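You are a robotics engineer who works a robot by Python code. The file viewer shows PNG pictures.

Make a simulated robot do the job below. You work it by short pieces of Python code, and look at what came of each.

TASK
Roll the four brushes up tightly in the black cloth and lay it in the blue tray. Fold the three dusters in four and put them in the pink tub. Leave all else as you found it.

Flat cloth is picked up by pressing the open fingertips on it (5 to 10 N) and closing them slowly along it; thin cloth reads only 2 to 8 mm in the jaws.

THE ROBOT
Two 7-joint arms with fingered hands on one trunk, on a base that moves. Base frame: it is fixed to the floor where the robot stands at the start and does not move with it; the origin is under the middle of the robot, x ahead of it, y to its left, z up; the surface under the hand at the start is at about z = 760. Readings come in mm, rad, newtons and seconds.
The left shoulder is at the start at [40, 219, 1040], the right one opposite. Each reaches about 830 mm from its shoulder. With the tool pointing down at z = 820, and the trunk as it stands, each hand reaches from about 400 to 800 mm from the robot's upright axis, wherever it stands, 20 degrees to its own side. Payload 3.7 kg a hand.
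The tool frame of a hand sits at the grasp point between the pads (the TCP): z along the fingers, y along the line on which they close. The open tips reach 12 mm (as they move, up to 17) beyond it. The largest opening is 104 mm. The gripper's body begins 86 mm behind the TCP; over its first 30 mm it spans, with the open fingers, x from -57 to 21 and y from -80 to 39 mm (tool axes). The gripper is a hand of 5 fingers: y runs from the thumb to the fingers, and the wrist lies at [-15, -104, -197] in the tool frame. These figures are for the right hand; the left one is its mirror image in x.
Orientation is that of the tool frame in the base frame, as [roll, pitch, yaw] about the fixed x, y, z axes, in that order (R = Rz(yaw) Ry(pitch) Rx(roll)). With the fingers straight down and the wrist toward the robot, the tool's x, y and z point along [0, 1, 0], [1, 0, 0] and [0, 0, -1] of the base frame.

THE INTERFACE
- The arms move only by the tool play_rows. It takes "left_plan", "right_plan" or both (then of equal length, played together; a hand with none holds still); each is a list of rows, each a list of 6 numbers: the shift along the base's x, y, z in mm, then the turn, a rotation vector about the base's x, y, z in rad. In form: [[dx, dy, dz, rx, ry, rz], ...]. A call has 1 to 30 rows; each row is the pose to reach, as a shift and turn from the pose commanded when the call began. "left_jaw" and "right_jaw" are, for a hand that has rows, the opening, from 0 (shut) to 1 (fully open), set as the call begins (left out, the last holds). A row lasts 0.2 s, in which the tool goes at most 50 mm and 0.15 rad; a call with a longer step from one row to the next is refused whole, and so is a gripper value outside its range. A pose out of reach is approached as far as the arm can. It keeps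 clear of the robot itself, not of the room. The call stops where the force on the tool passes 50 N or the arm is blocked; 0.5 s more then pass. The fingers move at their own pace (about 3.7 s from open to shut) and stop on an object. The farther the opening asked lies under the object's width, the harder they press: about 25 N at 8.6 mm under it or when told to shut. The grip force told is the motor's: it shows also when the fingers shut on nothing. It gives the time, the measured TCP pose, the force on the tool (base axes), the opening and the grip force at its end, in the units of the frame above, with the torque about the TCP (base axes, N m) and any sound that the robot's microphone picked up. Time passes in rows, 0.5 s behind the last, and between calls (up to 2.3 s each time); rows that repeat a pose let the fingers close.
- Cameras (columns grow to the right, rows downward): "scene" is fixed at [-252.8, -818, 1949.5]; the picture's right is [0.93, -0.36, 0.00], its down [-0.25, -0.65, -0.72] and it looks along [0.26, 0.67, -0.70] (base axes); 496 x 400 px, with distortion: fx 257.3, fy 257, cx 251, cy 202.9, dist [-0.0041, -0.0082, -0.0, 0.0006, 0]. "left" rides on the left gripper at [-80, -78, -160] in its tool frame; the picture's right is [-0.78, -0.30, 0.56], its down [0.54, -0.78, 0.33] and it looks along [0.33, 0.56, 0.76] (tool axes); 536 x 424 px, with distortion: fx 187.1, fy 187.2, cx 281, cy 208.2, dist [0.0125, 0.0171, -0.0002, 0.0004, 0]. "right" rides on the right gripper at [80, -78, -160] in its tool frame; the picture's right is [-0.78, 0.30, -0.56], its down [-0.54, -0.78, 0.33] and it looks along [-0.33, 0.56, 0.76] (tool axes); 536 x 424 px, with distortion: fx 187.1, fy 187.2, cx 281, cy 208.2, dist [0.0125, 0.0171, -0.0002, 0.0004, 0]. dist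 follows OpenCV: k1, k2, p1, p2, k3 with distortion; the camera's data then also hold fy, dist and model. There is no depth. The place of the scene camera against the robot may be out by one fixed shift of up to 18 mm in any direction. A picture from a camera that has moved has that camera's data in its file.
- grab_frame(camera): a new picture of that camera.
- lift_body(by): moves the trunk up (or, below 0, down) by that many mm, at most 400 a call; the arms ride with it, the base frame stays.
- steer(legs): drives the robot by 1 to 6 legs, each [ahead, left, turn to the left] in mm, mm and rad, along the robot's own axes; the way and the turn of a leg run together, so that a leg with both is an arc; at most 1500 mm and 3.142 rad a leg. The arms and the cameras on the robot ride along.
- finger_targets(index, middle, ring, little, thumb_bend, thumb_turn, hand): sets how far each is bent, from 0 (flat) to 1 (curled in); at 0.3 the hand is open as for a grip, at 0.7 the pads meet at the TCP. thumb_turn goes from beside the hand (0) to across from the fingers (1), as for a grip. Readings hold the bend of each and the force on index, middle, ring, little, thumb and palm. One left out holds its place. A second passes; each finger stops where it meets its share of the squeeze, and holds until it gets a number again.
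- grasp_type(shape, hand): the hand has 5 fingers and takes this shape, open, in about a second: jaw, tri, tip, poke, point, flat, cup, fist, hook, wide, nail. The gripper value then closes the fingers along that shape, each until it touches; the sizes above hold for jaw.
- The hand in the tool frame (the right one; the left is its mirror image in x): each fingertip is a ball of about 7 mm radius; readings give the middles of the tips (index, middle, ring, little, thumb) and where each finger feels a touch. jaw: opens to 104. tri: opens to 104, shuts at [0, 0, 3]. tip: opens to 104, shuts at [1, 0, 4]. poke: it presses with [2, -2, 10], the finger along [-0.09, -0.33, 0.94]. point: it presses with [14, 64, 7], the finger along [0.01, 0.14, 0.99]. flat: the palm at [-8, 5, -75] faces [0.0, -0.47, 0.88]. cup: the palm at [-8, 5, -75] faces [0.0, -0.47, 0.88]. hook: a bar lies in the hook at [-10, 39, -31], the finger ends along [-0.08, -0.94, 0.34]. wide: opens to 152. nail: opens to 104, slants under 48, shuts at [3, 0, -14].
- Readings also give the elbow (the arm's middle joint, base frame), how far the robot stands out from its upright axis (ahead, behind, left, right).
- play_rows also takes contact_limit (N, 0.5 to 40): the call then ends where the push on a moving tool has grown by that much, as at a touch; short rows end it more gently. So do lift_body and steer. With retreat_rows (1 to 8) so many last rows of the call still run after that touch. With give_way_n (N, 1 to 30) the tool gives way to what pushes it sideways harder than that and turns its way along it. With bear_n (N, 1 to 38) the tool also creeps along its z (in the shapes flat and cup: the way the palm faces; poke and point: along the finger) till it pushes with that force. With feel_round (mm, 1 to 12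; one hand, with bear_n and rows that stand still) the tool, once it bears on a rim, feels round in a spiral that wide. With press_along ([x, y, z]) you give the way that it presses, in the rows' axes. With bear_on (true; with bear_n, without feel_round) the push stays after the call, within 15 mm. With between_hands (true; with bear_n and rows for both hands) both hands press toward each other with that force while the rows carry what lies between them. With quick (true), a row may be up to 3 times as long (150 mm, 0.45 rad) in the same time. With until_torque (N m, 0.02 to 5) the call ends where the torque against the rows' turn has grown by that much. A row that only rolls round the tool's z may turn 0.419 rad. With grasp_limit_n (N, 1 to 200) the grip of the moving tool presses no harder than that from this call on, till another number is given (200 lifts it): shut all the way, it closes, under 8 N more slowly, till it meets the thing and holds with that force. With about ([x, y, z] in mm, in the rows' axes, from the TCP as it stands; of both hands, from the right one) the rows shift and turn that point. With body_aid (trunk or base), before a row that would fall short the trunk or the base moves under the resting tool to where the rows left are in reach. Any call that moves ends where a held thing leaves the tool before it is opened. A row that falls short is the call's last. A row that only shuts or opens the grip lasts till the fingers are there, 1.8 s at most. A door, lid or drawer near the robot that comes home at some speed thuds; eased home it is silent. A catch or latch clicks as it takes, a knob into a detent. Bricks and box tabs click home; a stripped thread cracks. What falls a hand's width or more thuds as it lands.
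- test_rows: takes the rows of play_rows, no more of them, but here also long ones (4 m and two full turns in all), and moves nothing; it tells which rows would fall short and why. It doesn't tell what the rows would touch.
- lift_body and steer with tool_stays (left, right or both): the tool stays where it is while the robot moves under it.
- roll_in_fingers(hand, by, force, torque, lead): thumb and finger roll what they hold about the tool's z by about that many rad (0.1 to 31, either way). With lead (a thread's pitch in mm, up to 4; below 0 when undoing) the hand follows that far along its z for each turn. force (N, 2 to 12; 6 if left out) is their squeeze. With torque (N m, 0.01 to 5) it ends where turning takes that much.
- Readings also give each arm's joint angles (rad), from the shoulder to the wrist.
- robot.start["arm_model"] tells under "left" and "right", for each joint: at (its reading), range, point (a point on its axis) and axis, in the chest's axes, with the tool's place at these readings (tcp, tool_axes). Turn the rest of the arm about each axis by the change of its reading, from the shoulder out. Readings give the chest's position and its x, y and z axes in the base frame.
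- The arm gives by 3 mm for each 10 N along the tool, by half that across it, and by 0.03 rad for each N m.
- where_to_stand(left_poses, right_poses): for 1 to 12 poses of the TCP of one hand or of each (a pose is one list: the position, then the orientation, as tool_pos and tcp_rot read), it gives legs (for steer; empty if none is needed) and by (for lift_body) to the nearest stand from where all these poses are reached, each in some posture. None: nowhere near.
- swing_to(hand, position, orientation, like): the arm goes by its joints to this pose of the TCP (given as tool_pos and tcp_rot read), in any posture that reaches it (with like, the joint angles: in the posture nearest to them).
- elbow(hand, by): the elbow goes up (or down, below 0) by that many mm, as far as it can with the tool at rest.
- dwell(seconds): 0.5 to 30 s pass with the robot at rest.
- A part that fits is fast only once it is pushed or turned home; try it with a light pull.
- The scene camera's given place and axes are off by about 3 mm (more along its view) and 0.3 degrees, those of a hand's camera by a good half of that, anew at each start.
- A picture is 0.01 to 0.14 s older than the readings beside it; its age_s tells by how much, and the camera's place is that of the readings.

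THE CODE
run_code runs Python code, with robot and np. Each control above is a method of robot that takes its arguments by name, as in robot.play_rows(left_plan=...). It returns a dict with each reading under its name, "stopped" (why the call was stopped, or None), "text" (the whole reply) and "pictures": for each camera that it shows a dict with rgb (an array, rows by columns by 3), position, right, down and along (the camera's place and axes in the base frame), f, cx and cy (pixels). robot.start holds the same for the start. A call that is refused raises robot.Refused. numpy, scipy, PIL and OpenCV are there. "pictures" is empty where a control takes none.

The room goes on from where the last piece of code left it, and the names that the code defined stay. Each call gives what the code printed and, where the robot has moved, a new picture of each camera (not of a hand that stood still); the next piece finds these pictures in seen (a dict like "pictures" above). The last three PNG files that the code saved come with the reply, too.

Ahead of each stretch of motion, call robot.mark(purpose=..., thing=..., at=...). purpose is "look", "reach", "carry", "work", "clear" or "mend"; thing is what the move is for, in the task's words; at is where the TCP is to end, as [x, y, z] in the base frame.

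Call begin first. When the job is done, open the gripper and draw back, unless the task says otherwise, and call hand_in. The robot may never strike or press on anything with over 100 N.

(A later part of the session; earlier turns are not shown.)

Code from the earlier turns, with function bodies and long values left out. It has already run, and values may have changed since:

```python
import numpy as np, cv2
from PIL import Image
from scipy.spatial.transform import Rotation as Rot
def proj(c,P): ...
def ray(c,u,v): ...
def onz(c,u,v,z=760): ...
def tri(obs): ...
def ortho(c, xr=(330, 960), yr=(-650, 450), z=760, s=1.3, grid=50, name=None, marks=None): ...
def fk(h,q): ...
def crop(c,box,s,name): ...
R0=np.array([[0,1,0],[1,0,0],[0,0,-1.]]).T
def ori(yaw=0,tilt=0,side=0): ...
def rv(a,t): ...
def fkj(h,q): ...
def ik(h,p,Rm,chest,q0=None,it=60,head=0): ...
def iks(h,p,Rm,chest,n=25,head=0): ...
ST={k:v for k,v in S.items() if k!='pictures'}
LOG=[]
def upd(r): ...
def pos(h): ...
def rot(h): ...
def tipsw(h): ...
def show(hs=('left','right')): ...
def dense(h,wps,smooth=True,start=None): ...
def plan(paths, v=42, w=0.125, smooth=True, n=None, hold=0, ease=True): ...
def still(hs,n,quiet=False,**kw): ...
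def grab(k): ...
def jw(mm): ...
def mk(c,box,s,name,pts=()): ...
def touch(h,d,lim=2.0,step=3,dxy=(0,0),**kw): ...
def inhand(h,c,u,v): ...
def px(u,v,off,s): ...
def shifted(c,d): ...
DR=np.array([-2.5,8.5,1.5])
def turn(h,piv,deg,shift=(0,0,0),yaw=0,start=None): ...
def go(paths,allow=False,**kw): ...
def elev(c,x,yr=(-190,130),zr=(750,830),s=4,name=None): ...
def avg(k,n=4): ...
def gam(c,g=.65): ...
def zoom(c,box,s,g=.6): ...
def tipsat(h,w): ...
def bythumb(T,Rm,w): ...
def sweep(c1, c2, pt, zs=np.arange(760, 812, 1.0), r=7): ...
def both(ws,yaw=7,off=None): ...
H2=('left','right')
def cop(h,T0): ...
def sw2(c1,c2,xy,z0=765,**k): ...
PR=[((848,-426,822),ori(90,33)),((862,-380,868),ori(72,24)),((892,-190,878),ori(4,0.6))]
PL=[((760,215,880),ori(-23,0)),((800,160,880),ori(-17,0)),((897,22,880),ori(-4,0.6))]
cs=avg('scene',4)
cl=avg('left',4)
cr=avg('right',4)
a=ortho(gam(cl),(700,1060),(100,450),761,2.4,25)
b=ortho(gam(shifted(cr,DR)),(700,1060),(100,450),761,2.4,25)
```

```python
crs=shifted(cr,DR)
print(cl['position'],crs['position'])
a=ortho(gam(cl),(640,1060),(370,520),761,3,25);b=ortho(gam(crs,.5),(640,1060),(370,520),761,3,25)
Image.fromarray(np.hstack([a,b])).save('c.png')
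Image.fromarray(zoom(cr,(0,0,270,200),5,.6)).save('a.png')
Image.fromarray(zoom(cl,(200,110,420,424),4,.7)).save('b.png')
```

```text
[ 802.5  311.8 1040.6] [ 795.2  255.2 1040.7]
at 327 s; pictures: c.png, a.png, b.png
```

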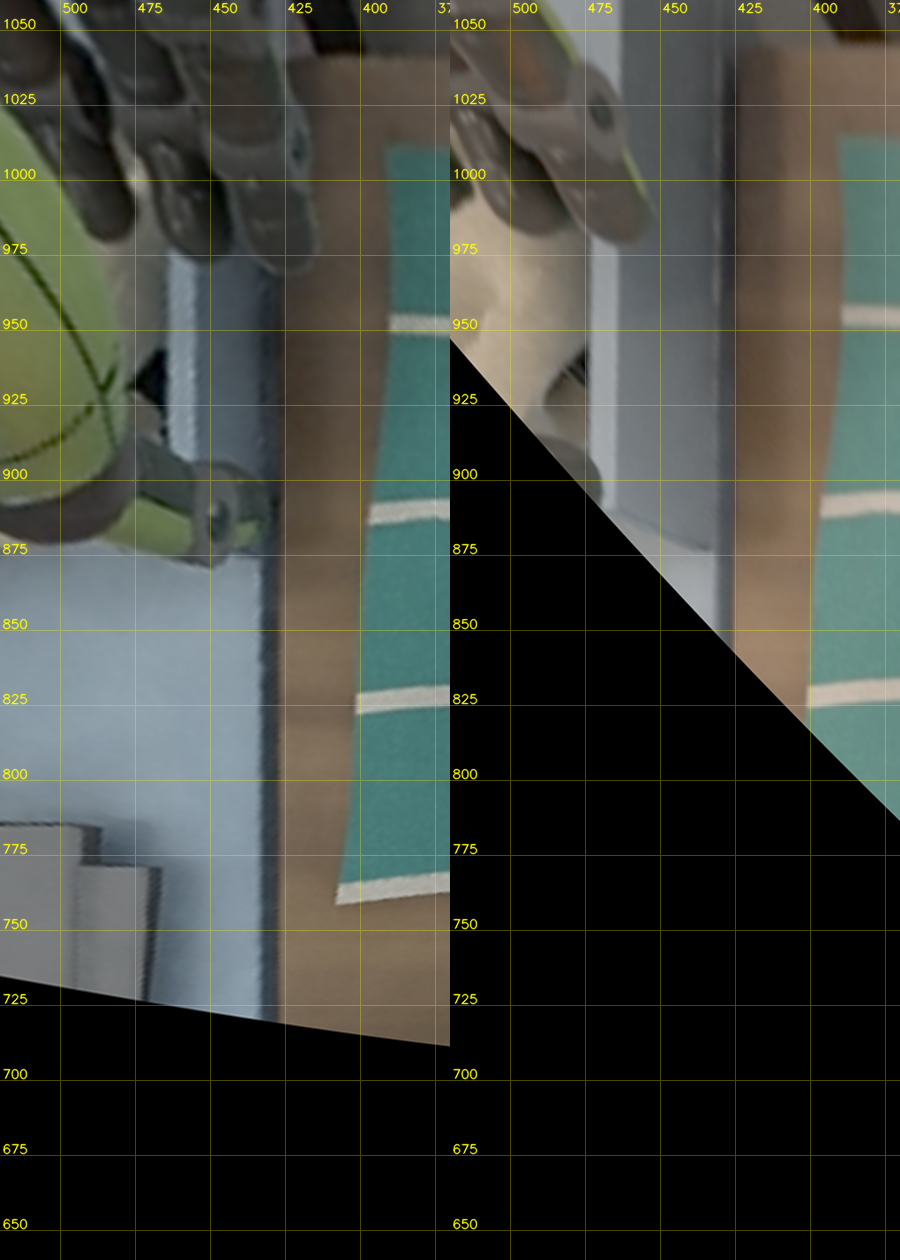

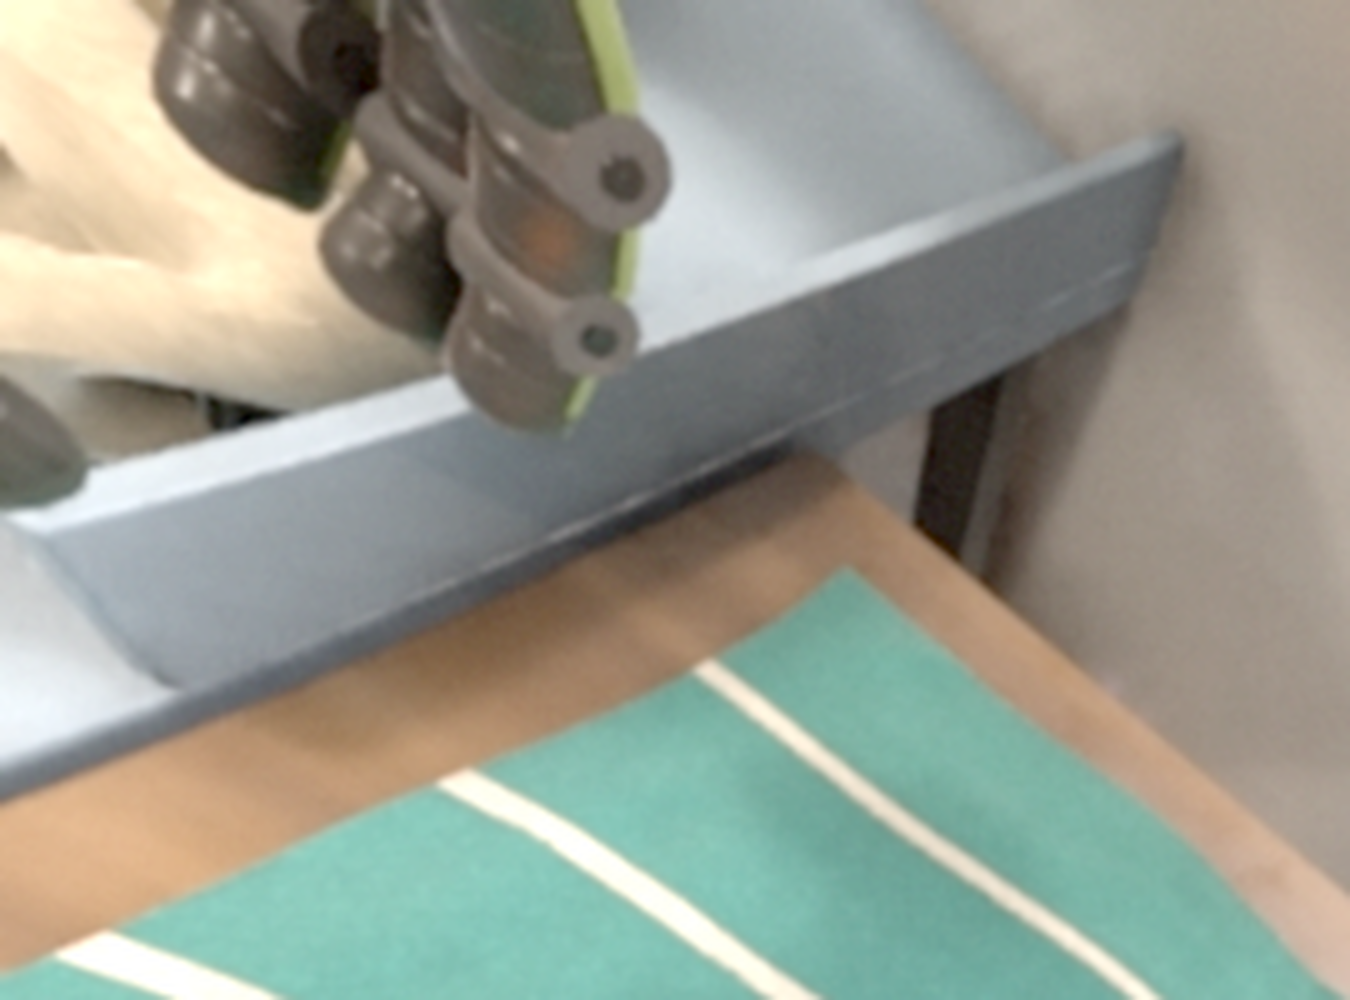

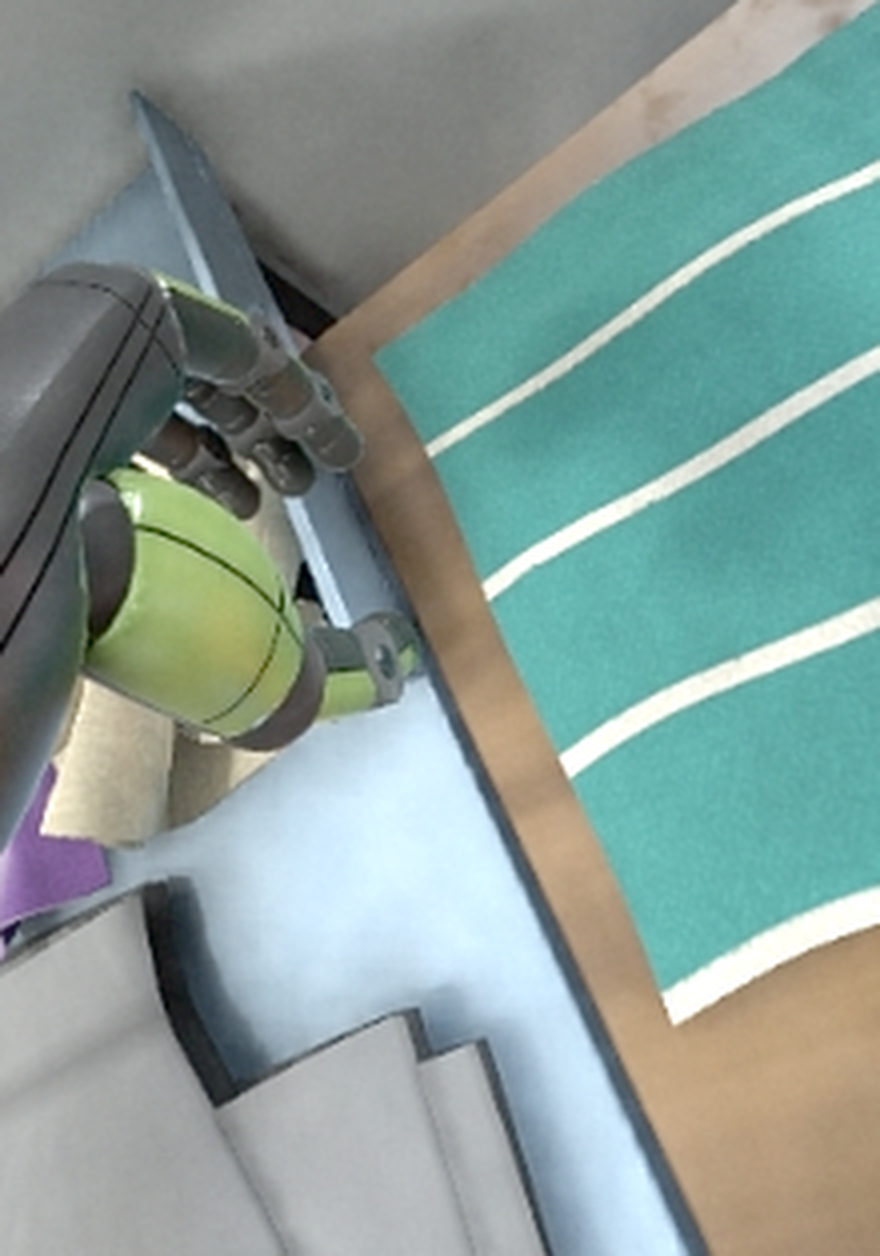

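```python
def brief(d):
    s='t%.1f'%d['clock']
    for h in H2:
        if h+'_tool_pos' in d:
            Rm=Rot.from_euler('xyz',d[h+'_tcp_rot']).as_matrix();e=Rot.from_matrix(Rm@R0.T).as_euler('xyz',degrees=True)
            s+=' | %s %s %s w%.0f gf%.1f F%s'%(h[0],np.round(d[h+'_tool_pos']).astype(int).tolist(),e.round(1).tolist(),d[h+'_grip_width'],d[h+'_finger_force'],d[h+'_contact_force'])
    return s
for d in LOG:
    if 'clock' in d and d['clock']>205: print(brief(d))
```

```text
t205.6 | l [650, -259, 809] [0.0, -36.9, -6.8] w15 gf0.5 F[-0.1, 0.8, 0.5] | r [654, -366, 809] [-0.1, -37.2, 7.2] w18 gf0.5 F[-0.3, -0.2, -0.8]
t207.6 | l [632, -259, 801] [-0.1, -36.6, -7.4] w15 gf0.7 F[-0.1, 0.4, 1.1] | r [636, -366, 798] [-0.0, -35.8, 6.7] w18 gf0.6 F[-0.3, -0.1, 0.4]
t211.7 | l [661, -259, 811] [0.3, -38.7, -7.0] w15 gf0.7 F[0.0, 0.4, -0.2] | r [664, -366, 812] [0.3, -39.2, 7.2] w18 gf0.3 F[-0.1, 0.5, -0.6]
t214.9 | l [600, -258, 781] [-0.2, -14.4, -6.8] w15 gf0.7 F[0.2, 0.5, 4.1] | r [603, -366, 779] [-0.1, -14.0, 6.9] w18 gf0.4 F[0.6, -0.2, 1.5]
t217.4 | l [600, -259, 784] [0.0, -4.5, -7.1] w49 gf0.0 F[-1.4, 0.2, 2.8] | r [605, -367, 783] [-0.1, -5.0, 7.1] w47 gf0.0 F[-0.8, 0.4, 1.0]
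t219.9 | l [627, -214, 858] [0.0, 9.9, -7.0] w48 gf0.1 F[-0.6, 0.3, -0.2] | r [625, -386, 857] [0.1, 10.2, 6.8] w48 gf0.0 F[-0.1, 0.4, 0.0]
t223.0 | l [620, -257, 780] [-0.1, 0.2, -7.0] w85 gf0.1 F[-0.2, -0.1, 0.1] | r [619, -368, 779] [-0.2, 0.0, 7.1] w84 gf0.1 F[-0.2, 0.2, 0.2]
t225.5 | l [645, -257, 788] [-0.1, 0.2, -7.0] w86 gf0.1 F[-0.8, 0.1, 0.3] | r [643, -368, 786] [-0.2, 0.0, 7.1] w84 gf0.0 F[-0.6, 0.2, 0.2]
t226.7 | l [654, -258, 785] [-0.1, 0.3, -6.9] w86 gf0.0 F[-1.2, 0.6, 0.4] | r [645, -368, 784] [-0.1, 0.1, 7.1] w84 gf0.0 F[-0.2, 0.3, 0.0]
t229.2 | l [655, -205, 862] [0.3, 7.5, -6.8] w60 gf0.1 F[0.1, -0.2, -0.3] | r [655, -400, 862] [0.1, 7.5, 7.2] w60 gf0.1 F[-0.1, -0.1, -0.2]
t231.4 | l [838, -103, 862] [0.2, 7.8, -6.6] w60 gf0.1 F[-0.7, 0.6, -0.1] | r [838, -298, 862] [0.0, 7.9, 7.5] w60 gf0.1 F[-0.1, 0.2, 0.0]
t234.7 | l [889, 68, 801] [-0.2, -0.3, -0.1] w39 gf0.0 F[-0.2, -0.1, -0.2] | r [891, -88, 799] [-0.0, -0.6, 0.1] w39 gf0.1 F[0.0, 0.2, 0.1]
t236.0 | l [887, 68, 774] [0.1, -0.8, -0.1] w39 gf0.0 F[-1.0, 0.5, 0.0] | r [889, -88, 773] [-0.1, -0.4, -0.1] w39 gf0.1 F[-0.2, 0.5, 0.2]
t237.2 | l [887, 68, 772] [-0.0, -0.8, -0.1] w40 gf0.0 F[-0.8, 0.8, 6.8] | r [890, -88, 769] [0.0, -0.3, -0.2] w40 gf0.1 F[-0.2, -0.3, 7.2]
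t241.3 | l [888, 67, 772] [0.0, -1.2, -0.1] w0 gf11.9 F[-0.5, 0.5, 7.7] | r [890, -87, 770] [0.1, -0.7, -0.1] w0 gf12.5 F[0.4, 1.0, 6.0]
t242.7 | l [888, 68, 802] [0.1, -0.8, -0.1] w0 gf12.1 F[-0.2, 0.0, -0.7] | r [889, -88, 800] [-0.1, -0.4, -0.2] w0 gf3.1 F[-0.2, 0.3, -0.2]
t244.9 | l [888, 68, 802] [0.1, -0.8, -0.1] w0 gf11.8 F[-0.4, -0.2, -0.5] | r [879, -86, 772] [-0.1, -0.4, -0.2] w28 gf0.1 F[0.0, 0.1, 0.0]
t246.1 | l [888, 68, 802] [0.1, -0.8, -0.1] w0 gf11.9 F[-0.6, 0.1, -0.4] | r [879, -85, 769] [-0.1, -0.4, -0.1] w29 gf0.1 F[-0.3, -0.4, 5.8]
t249.7 | l [888, 68, 803] [0.1, -0.8, -0.1] w0 gf11.9 F[-0.6, 0.1, -0.5] | r [880, -85, 770] [0.1, -0.5, 0.0] w0 gf7.1 F[-0.8, 0.8, 5.9]
t252.1 | l [886, 68, 834] [0.1, -0.3, -0.1] w0 gf11.8 F[-0.4, -0.8, -0.5] | r [885, -90, 818] [0.1, -0.4, -0.2] w0 gf7.2 F[0.2, 0.8, -0.1]
t253.9 | l [884, 68, 902] [-0.0, -6.2, 0.3] w0 gf11.9 F[-0.2, -0.8, -0.4] | r [886, -91, 882] [-0.3, -5.9, 0.2] w0 gf6.7 F[-0.1, 0.8, 0.4]
t257.8 | l [724, 69, 783] [-0.4, -34.6, 0.1] w0 gf11.7 F[-0.1, -2.3, -0.8] | r [744, -91, 780] [-0.2, -35.4, 0.3] w0 gf6.5 F[-0.2, 2.4, 0.2]
t259.8 | l [700, 69, 797] [0.2, -32.1, -0.1] w23 gf0.0 F[0.0, 0.4, -0.3] | r [715, -90, 795] [0.5, -31.7, -0.2] w25 gf0.0 F[-0.1, 0.0, 0.0]
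t262.5 | l [745, 130, 875] [-0.2, 4.7, -0.1] w39 gf0.1 F[-0.1, 0.2, -0.1] | r [760, -65, 863] [-0.4, 0.1, 35.0] w40 gf0.0 F[0.0, 0.2, 0.0]
t265.0 | l [826, 84, 776] [0.3, -0.3, -4.1] w27 gf0.0 F[0.3, 0.0, 0.3] | r [760, -65, 863] [-0.3, -0.0, 35.0] w40 gf0.0 F[0.0, 0.2, 0.1]
t266.2 | l [827, 85, 772] [0.3, -0.3, -4.1] w28 gf0.1 F[-0.8, 0.4, 5.9] | r [760, -66, 863] [-0.3, -0.0, 35.0] w40 gf0.0 F[0.0, 0.2, 0.2]
t268.5 | l [814, 86, 773] [0.3, -0.6, -4.0] w0 gf6.1 F[1.1, -0.5, 5.1] | r [760, -66, 863] [-0.3, -0.0, 35.0] w40 gf0.0 F[0.0, 0.2, 0.1]
t270.0 | l [812, 86, 788] [0.3, -0.3, -4.1] w0 gf2.8 F[-0.5, 0.0, -0.1] | r [760, -65, 863] [-0.3, -0.0, 35.0] w40 gf0.1 F[0.0, 0.1, 0.0]
t273.6 | l [831, 69, 776] [-0.1, 0.3, -91.7] w40 gf0.0 F[0.3, 0.3, 0.1] | r [760, -65, 863] [-0.3, -0.0, 35.0] w40 gf0.1 F[0.0, 0.1, 0.1]
t274.6 | l [831, 69, 772] [-0.0, -0.1, -91.6] w40 gf0.1 F[-1.2, 0.4, 7.8] | r [759, -66, 863] [-0.4, -0.0, 35.0] w40 gf0.0 F[-0.1, 0.2, 0.1]
t279.2 | l [832, 68, 773] [0.2, 0.1, -91.6] w0 gf5.9 F[-0.8, -0.2, 8.7] | r [760, -66, 864] [-0.3, -0.0, 35.0] w40 gf0.1 F[0.2, 0.2, 0.2]
t280.3 | l [828, 69, 791] [-0.1, 0.3, -91.6] w0 gf5.6 F[-0.2, 0.3, 0.0] | r [760, -65, 864] [-0.3, -0.0, 35.0] w40 gf0.0 F[0.1, 0.0, 0.2]
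t282.5 | l [801, 84, 779] [-0.1, 0.1, -77.4] w0 gf6.0 F[0.0, 0.5, 0.5] | r [760, -65, 864] [-0.3, 0.1, 35.0] w40 gf0.0 F[0.1, 0.1, 0.2]
t285.5 | l [802, 84, 779] [-0.0, 0.1, -77.4] w0 gf6.4 F[-0.1, 0.4, 0.0] | r [869, -52, 793] [0.1, 0.6, 102.9] w40 gf0.0 F[0.2, 0.0, 0.3]
t286.5 | l [802, 84, 775] [0.0, 0.1, -77.5] w0 gf6.0 F[-0.3, 0.0, 2.7] | r [869, -53, 792] [0.2, 0.6, 102.8] w40 gf0.1 F[0.2, 0.1, 0.4]
t288.6 | l [797, 106, 773] [0.0, -0.2, -74.2] w39 gf0.1 F[-0.4, -0.7, 4.5] | r [869, -53, 793] [0.1, 0.6, 102.8] w40 gf0.0 F[0.2, 0.3, 0.3]
t291.3 | l [745, 235, 878] [-0.1, 0.2, -24.9] w38 gf0.1 F[0.1, 0.1, 0.0] | r [869, -53, 792] [0.2, 0.6, 102.8] w40 gf0.1 F[0.2, 0.0, 0.2]
t293.8 | l [744, 236, 878] [-0.1, 0.2, -25.0] w38 gf0.2 F[0.0, 0.3, 0.3] | r [786, 26, 777] [-0.1, 0.5, 110.2] w40 gf0.0 F[0.2, 0.4, 0.0]
t295.0 | l [744, 236, 878] [-0.1, 0.2, -25.0] w38 gf0.0 F[0.1, 0.3, 0.1] | r [786, 27, 768] [-0.2, 0.3, 110.3] w40 gf0.0 F[0.3, -0.4, 9.8]
t299.8 | l [744, 236, 878] [-0.1, 0.2, -25.0] w38 gf0.0 F[0.0, 0.4, 0.2] | r [786, 28, 769] [-0.2, 0.3, 110.3] w0 gf6.9 F[-0.4, 0.8, 7.6]
t301.9 | l [744, 236, 878] [-0.1, 0.2, -25.0] w38 gf0.1 F[0.2, 0.3, -0.2] | r [785, 26, 806] [-0.1, 0.5, 110.2] w0 gf6.8 F[0.1, 0.3, -0.1]
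t304.0 | l [744, 236, 878] [-0.1, 0.2, -25.0] w38 gf0.1 F[0.4, 0.2, -0.2] | r [801, 10, 908] [-0.1, -0.1, 100.0] w0 gf7.5 F[0.1, 0.5, 0.1]
t309.7 | l [744, 235, 878] [-0.1, 0.2, -25.0] w38 gf0.1 F[0.1, 0.4, 0.2] | r [887, -492, 922] [-0.2, 18.1, 89.7] w0 gf7.1 F[0.1, 0.7, 0.1]
t313.6 | l [744, 236, 878] [-0.1, 0.2, -25.0] w38 gf0.0 F[0.1, 0.2, 0.4] | r [884, -325, 784] [0.3, 34.9, 90.4] w0 gf6.9 F[0.1, 0.6, 0.3]
t316.0 | l [744, 236, 878] [-0.1, 0.2, -25.0] w38 gf0.1 F[-0.3, 0.1, 0.1] | r [884, -285, 843] [0.2, 34.9, 90.3] w24 gf0.1 F[0.2, 0.5, 0.3]
t317.7 | l [744, 235, 878] [-0.1, 0.2, -25.0] w38 gf0.0 F[-0.5, 0.4, 0.3] | r [880, -431, 796] [-0.1, 35.1, 89.6] w0 gf2.8 F[0.2, 0.4, 0.3]
t319.6 | l [744, 235, 878] [-0.1, 0.2, -25.0] w38 gf0.0 F[-0.6, 0.1, 0.1] | r [846, -430, 780] [-0.1, 35.1, 90.1] w0 gf2.8 F[0.3, 0.7, 0.1]
t323.9 | l [897, 23, 880] [0.2, 0.7, -4.0] w38 gf0.1 F[0.4, 0.3, 0.4] | r [892, -190, 877] [0.1, 0.7, 4.1] w39 gf0.1 F[-0.1, 0.2, 0.1]
t326.8 | l [883, 387, 880] [0.2, 0.7, -3.9] w38 gf0.1 F[-0.2, -0.3, 0.1] | r [879, 174, 878] [0.1, 0.7, 4.2] w39 gf0.0 F[0.1, 0.3, 0.3]
at 327 s; pictures: none, as the robot has not moved
```

```python
TL=np.array([886.5,367,776.]);TR=np.array([875.5,164.5,773.])
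RL=ori(-6,0.7);RR=ori(-2,0.6)
robot.mark(purpose='reach',thing='the teal duster',at=TR.tolist())
go({'left':[(TL+[0,2,50],RL),(TL,RL)],'right':[(TR+[0,1,50],RR),(TR,RR)]},v=26)
T0={h:np.array(ST[h+'_torque']) for h in H2}
cl=avg('left',2);cr=avg('right',2)
a=ortho(gam(cl),(800,960),(300,440),761,5,25,marks=tipsw('left'));b=ortho(gam(cr),(800,960),(100,240),759.5,5,25,marks=tipsw('right'))
Image.fromarray(np.hstack([a,b])).save('c.png')
```

```text
t 329.1 stopped: None | base [291.4, 265.8, 0.002] chest z 1150.3
  left [886.4 366.5 776.4] side/tilt/yaw [ 0.1  0.5 -6.2] F [-0.1, 0.2, 0.4] w 38.4 gf 0.2 ff [0.0, 0.0, 0.0, 0.1, 0.0, 0.0]
     q [0.805, 0.349, -0.906, 1.395, 0.415, -1.196, 0.674] tips [[913.0, 358.0, 772.0], [915.0, 373.0, 772.0], [917.0, 391.0, 776.0], [858.0, 370.0, 774.0]]
  right [875.4 165.2 773.3] side/tilt/yaw [-0.1  0.4 -1.9] F [-0.1, 0.5, 0.2] w 39.3 gf 0.1 ff [0.0, 0.0, 0.0, 0.0, 0.0, 0.1]
     q [1.199, 0.464, -1.59, 1.443, 0.628, -1.089, 1.281] tips [[902.0, 171.0, 769.0], [902.0, 153.0, 768.0], [903.0, 138.0, 773.0], [847.0, 166.0, 771.0]]
  > left joints allow a turn about the tool's z of: [1.571, -1.571]
  > right joints allow a turn about the tool's z of: [1.571, -0.698]
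at 329 s; pictures: scene, right, left, c.png
```

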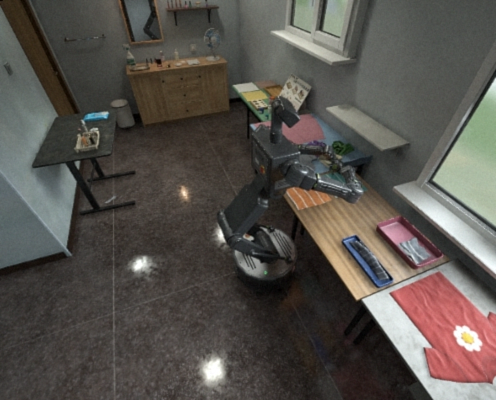

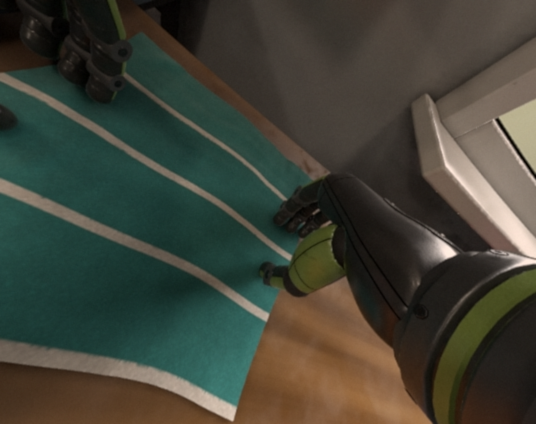

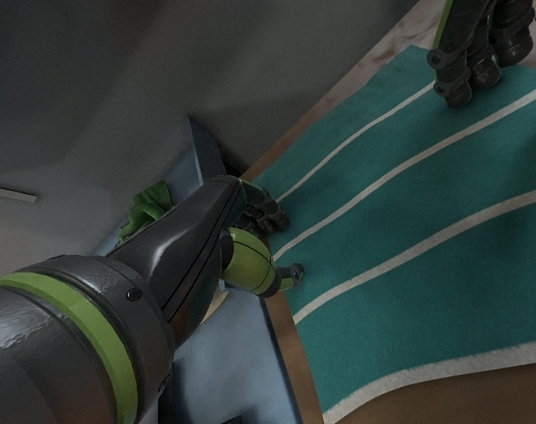

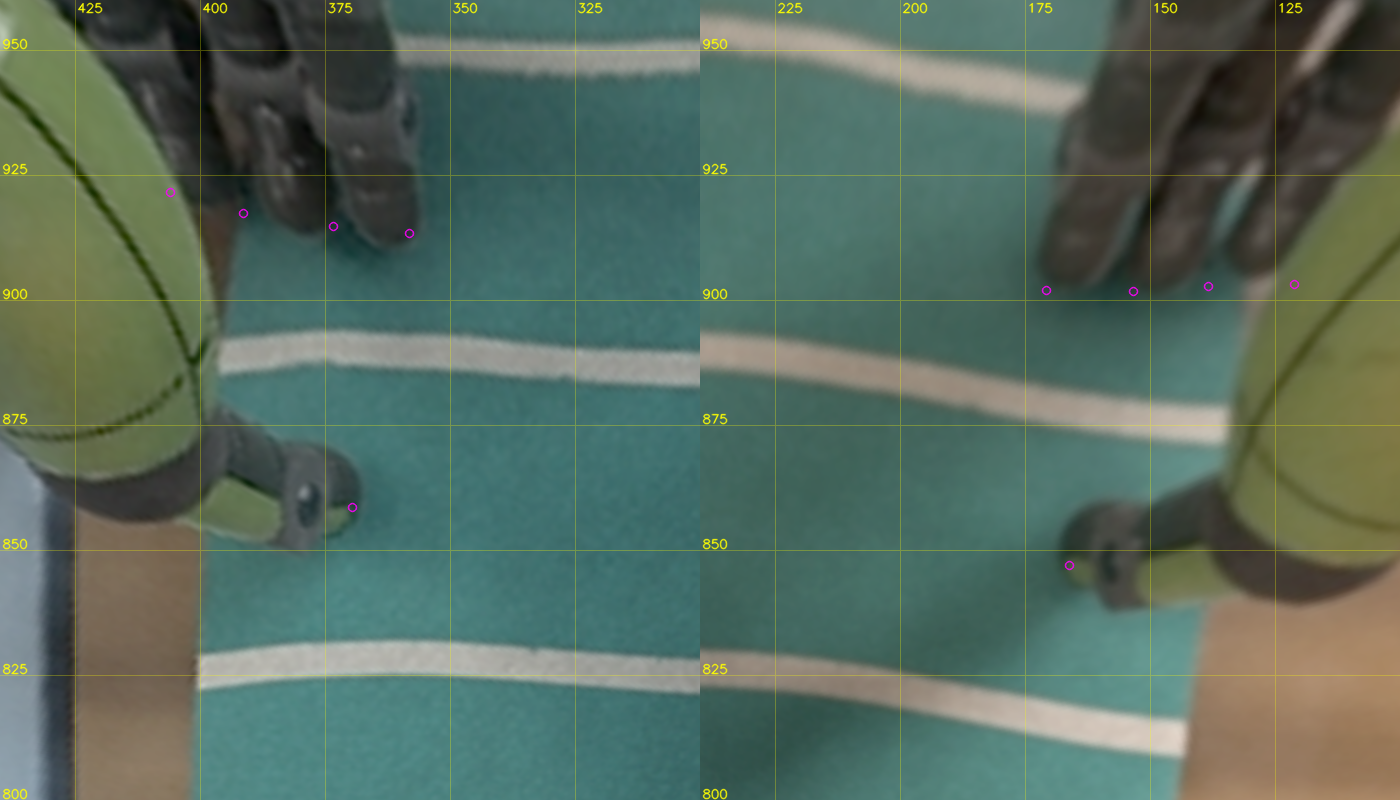

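```python
still(H2,5,bear_n=8)
print({h:cop(h,T0[h]) for h in H2})
```

```text
t 330.6 stopped: None | base [291.4, 265.9, 0.002] chest z 1150.4
  left [886.8 365.2 771.2] side/tilt/yaw [ 0.   0.3 -6.3] F [-0.9, 0.8, 7.6] w 39.3 gf 0.1 ff [0.0, 0.0, 0.1, 0.0, 0.1, 0.0]
     q [0.799, 0.34, -0.906, 1.37, 0.41, -1.175, 0.67] tips [[912.0, 356.0, 768.0], [915.0, 373.0, 767.0], [918.0, 390.0, 771.0], [859.0, 369.0, 769.0]]
  right [876.3 164.6 769. ] side/tilt/yaw [ 0.1  0.1 -1.9] F [-1.1, -1.2, 8.6] w 39.9 gf 0.0 ff [0.0, 0.0, 0.1, 0.1, 0.0, 0.1]
     q [1.187, 0.459, -1.588, 1.426, 0.618, -1.072, 1.279] tips [[903.0, 170.0, 765.0], [902.0, 152.0, 765.0], [904.0, 138.0, 769.0], [848.0, 166.0, 767.0]]
  > left joints allow a turn about the tool's z of: [1.396, -1.571]
  > right joints allow a turn about the tool's z of: [1.571, -0.698]
{'left': -5.5, 'right': 7.1}
at 331 s; pictures: scene, right, left
```

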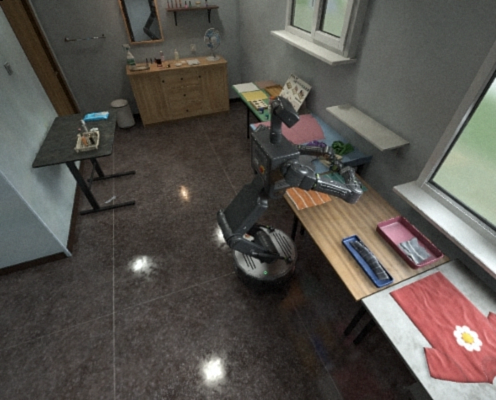

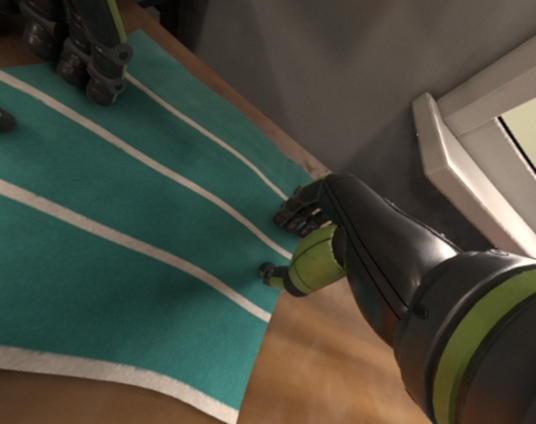

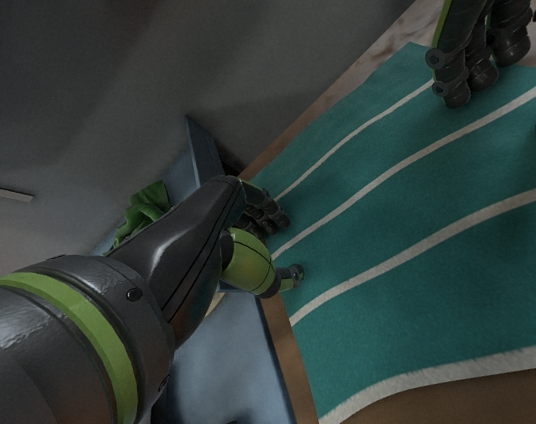

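```python
still(H2,11,bear_n=8,left_jaw=0,right_jaw=0,grasp_limit_n=7)
print({h:ST[h+'_fingertips'] for h in H2})
cl=avg('left',3);cr=avg('right',3)
a=ortho(gam(cl),(740,1030),(110,430),763,2.7,25);b=ortho(gam(shifted(cr,DR)),(740,1030),(110,430),763,2.7,25)
Image.fromarray(np.hstack([a,b])).save('c.png')
Image.fromarray(np.hstack([zoom(cl,(230,170,370,330),6,.7),zoom(cr,(190,170,330,330),6,.7)])).save('a.png')
```

```text
t 335.0 stopped: None | base [291.4, 265.9, 0.002] chest z 1150.4
  left [887.5 364.4 772.3] side/tilt/yaw [ 0.   0.1 -6.3] F [1.2, -1.0, 7.4] w 0.0 gf 6.4 ff [0.0, 0.0, 0.0, 0.0, 0.0, 0.0]
     q [0.799, 0.34, -0.906, 1.374, 0.408, -1.173, 0.672] tips [[889.0, 358.0, 768.0], [892.0, 376.0, 768.0], [891.0, 392.0, 772.0], [880.0, 364.0, 769.0]]
  right [876.4 166.1 770.3] side/tilt/yaw [ 0.2  0.2 -1.8] F [0.9, 1.1, 8.2] w 0.0 gf 6.9 ff [0.0, 0.0, 0.1, 0.0, 0.0, 0.0]
     q [1.189, 0.459, -1.585, 1.428, 0.621, -1.075, 1.278] tips [[880.0, 173.0, 766.0], [879.0, 155.0, 766.0], [876.0, 138.0, 770.0], [867.0, 166.0, 767.0]]
  > left joints allow a turn about the tool's z of: [1.396, -1.571]
  > right joints allow a turn about the tool's z of: [1.571, -0.698]
{'left': [[-6.0, 2.2, 4.2], [11.6, 2.8, 4.5], [28.3, 0.6, -0.2], [42.0, 1.5, -12.2], [-1.2, -7.3, 3.2]], 'right': [[6.8, 3.9, 4.4], [-11.3, 3.4, 4.7], [-28.0, 0.7, -0.2], [-43.6, 2.1, -12.1], [0.0, -9.5, 3.0]]}
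at 335 s; pictures: scene, right, left, c.png, a.png
```

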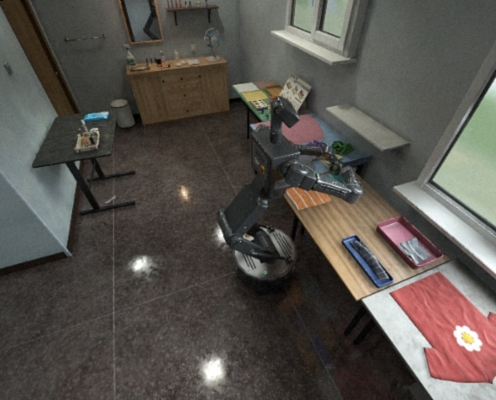

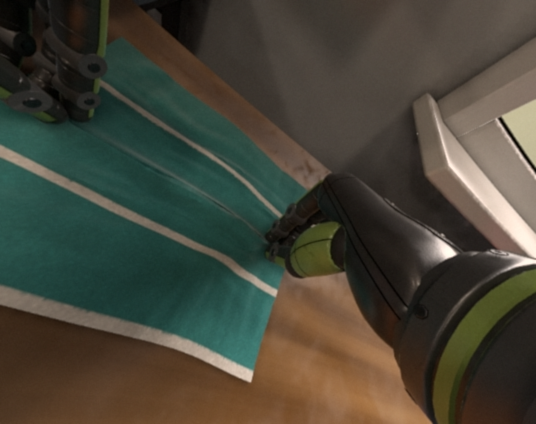

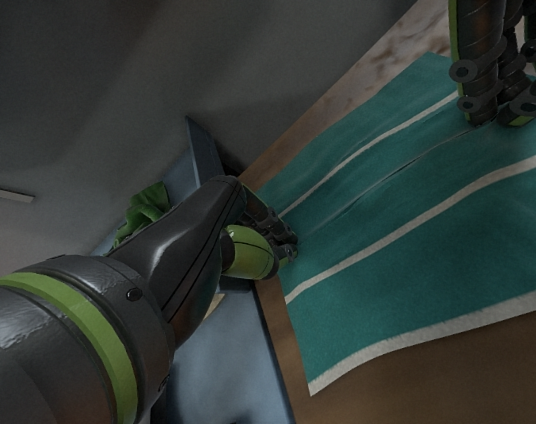

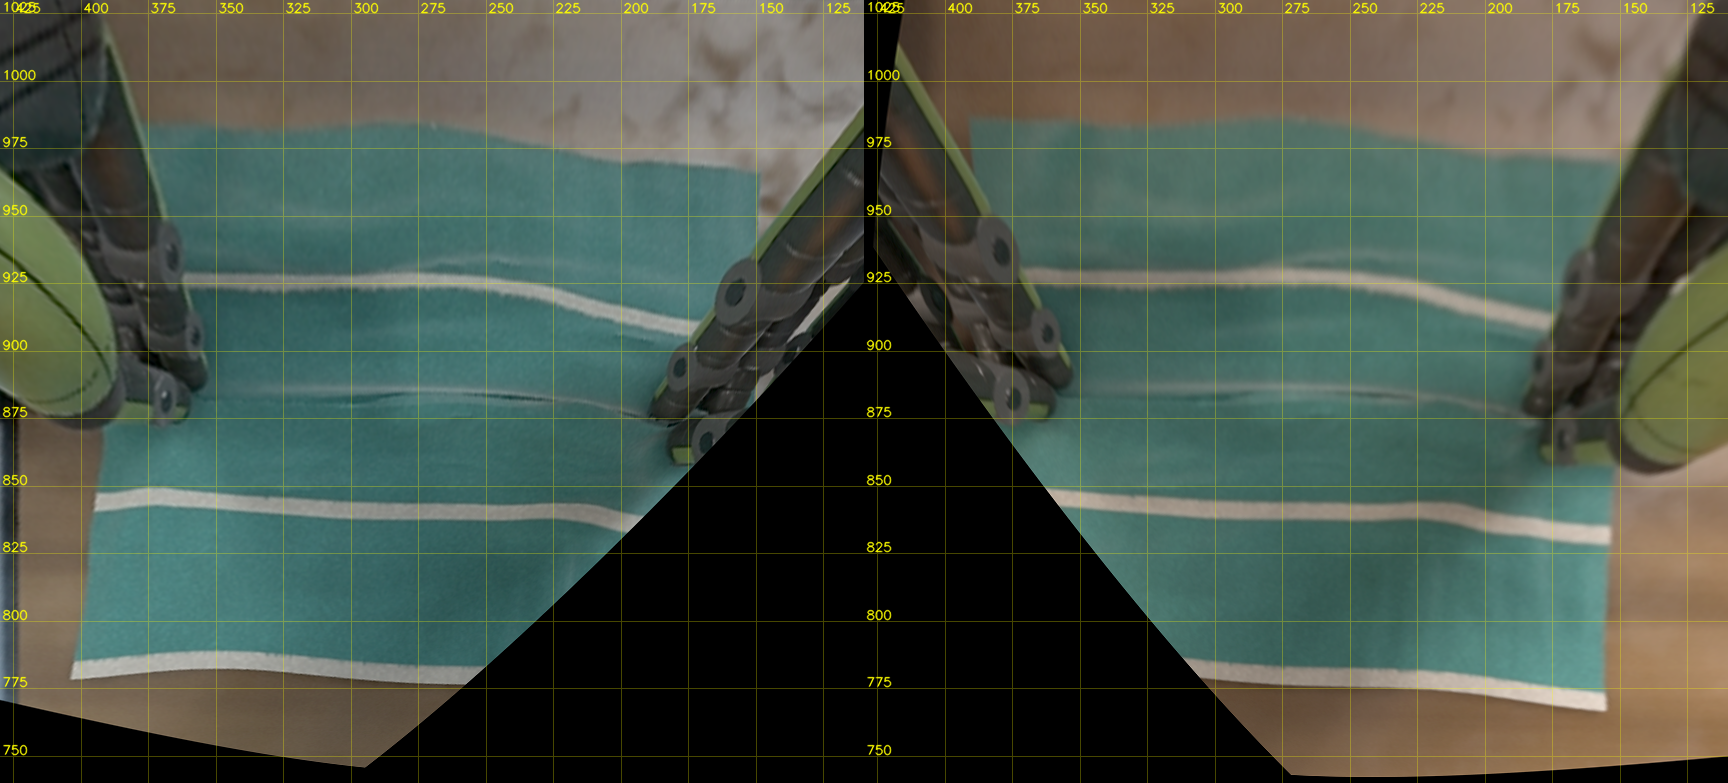

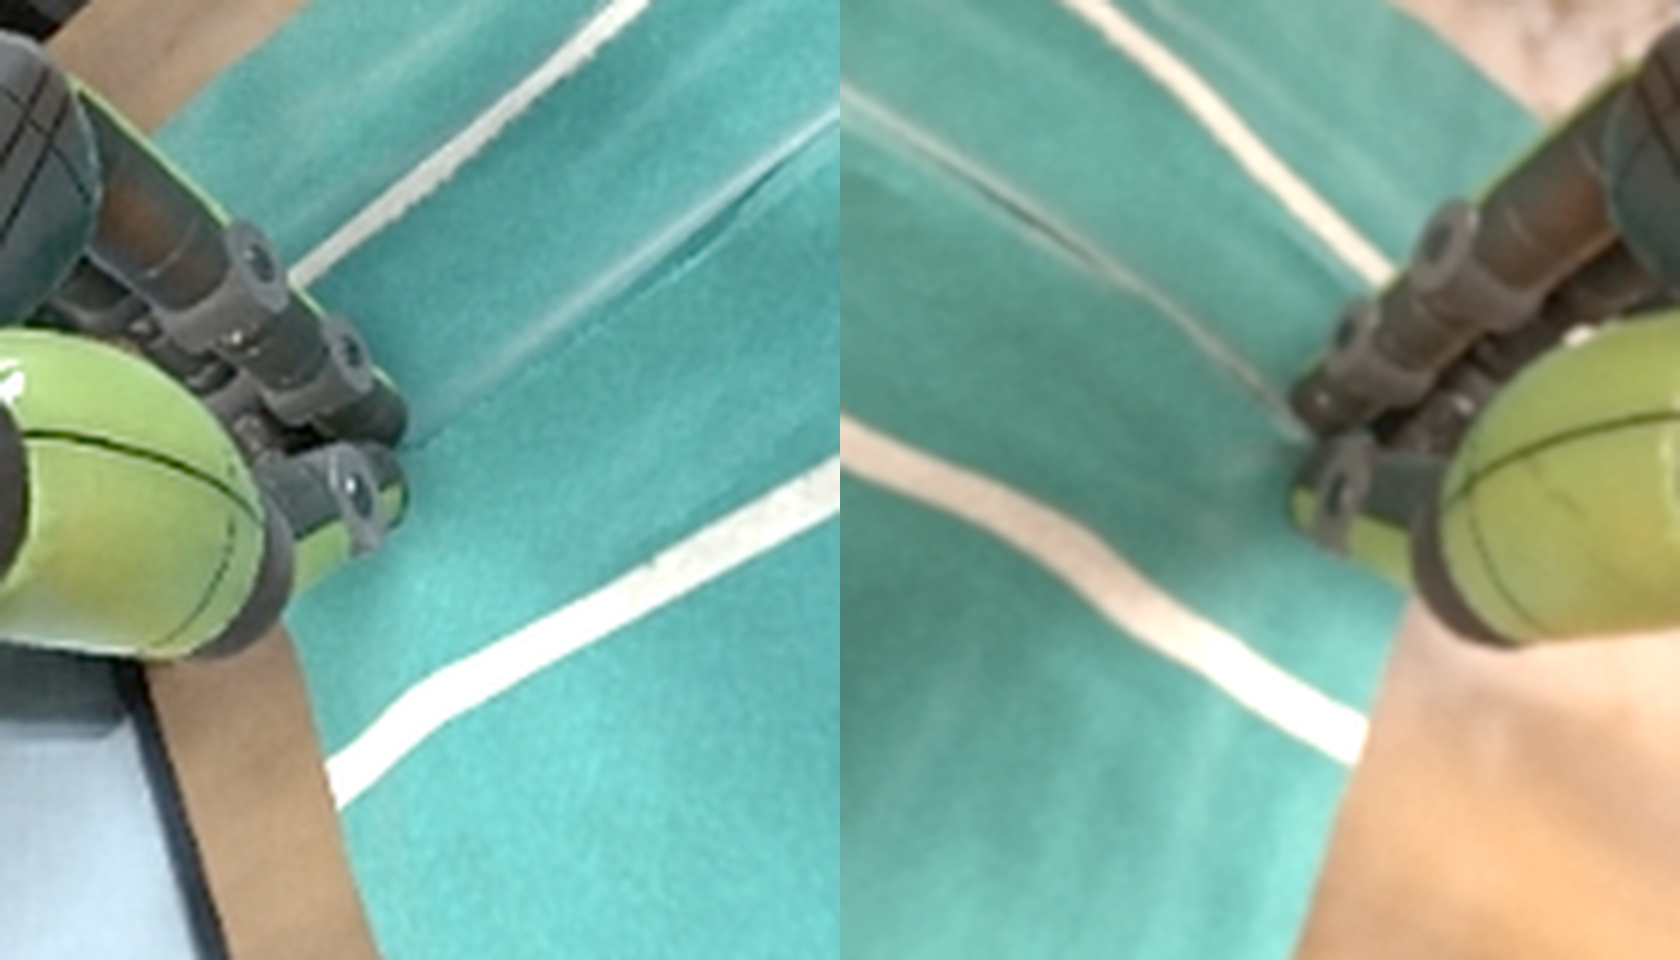

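```python
robot.mark(purpose='work',thing='the teal duster',at=[876,165,900])
go({h:[(pos(h)+[0,0,30],None)] for h in H2},v=7)
print({h:ST[h+'_fingertips'] for h in H2})
cl=avg('left',3);cr=avg('right',3)
a=ortho(gam(cl),(740,1030),(110,430),763,2.7,25);b=ortho(gam(shifted(cr,DR)),(740,1030),(110,430),763,2.7,25)
Image.fromarray(np.hstack([a,b])).save('c.png')
Image.fromarray(np.hstack([zoom(cl,(230,170,370,330),6,.7),zoom(cr,(190,170,330,330),6,.7)])).save('a.png')
```

```text
t 336.6 stopped: None | base [291.4, 265.9, 0.002] chest z 1150.4
  left [886.6 366.  797.1] side/tilt/yaw [ 0.1  0.4 -6.2] F [0.1, -0.1, -0.1] w 0.0 gf 3.0 ff [0.1, 0.0, 0.0, 0.0, 0.0, 0.0]
     q [0.826, 0.353, -0.888, 1.431, 0.431, -1.25, 0.668] tips [[890.0, 360.0, 793.0], [890.0, 376.0, 794.0], [895.0, 395.0, 797.0], [882.0, 368.0, 795.0]]
  right [875.2 165.  794.9] side/tilt/yaw [ 0.1  0.6 -2. ] F [-0.3, 0.4, -0.2] w 0.0 gf 7.5 ff [0.1, 0.0, 0.0, 0.0, 0.1, 0.0]
     q [1.223, 0.48, -1.56, 1.484, 0.66, -1.131, 1.258] tips [[879.0, 172.0, 790.0], [878.0, 154.0, 790.0], [875.0, 137.0, 795.0], [866.0, 165.0, 791.0]]
  > left joints allow a turn about the tool's z of: [1.571, -1.571]
  > right joints allow a turn about the tool's z of: [1.571, -1.745]
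{'left': [[-5.9, 4.4, 3.7], [10.7, 2.3, 2.7], [29.2, 4.9, -0.2], [42.1, 5.6, -11.6], [1.0, -4.9, 1.9]], 'right': [[6.8, 3.9, 4.4], [-11.3, 3.4, 4.7], [-28.0, 0.7, -0.2], [-43.6, 2.1, -12.1], [0.0, -9.1, 4.0]]}
at 337 s; pictures: scene, right, left, c.png, a.png
```

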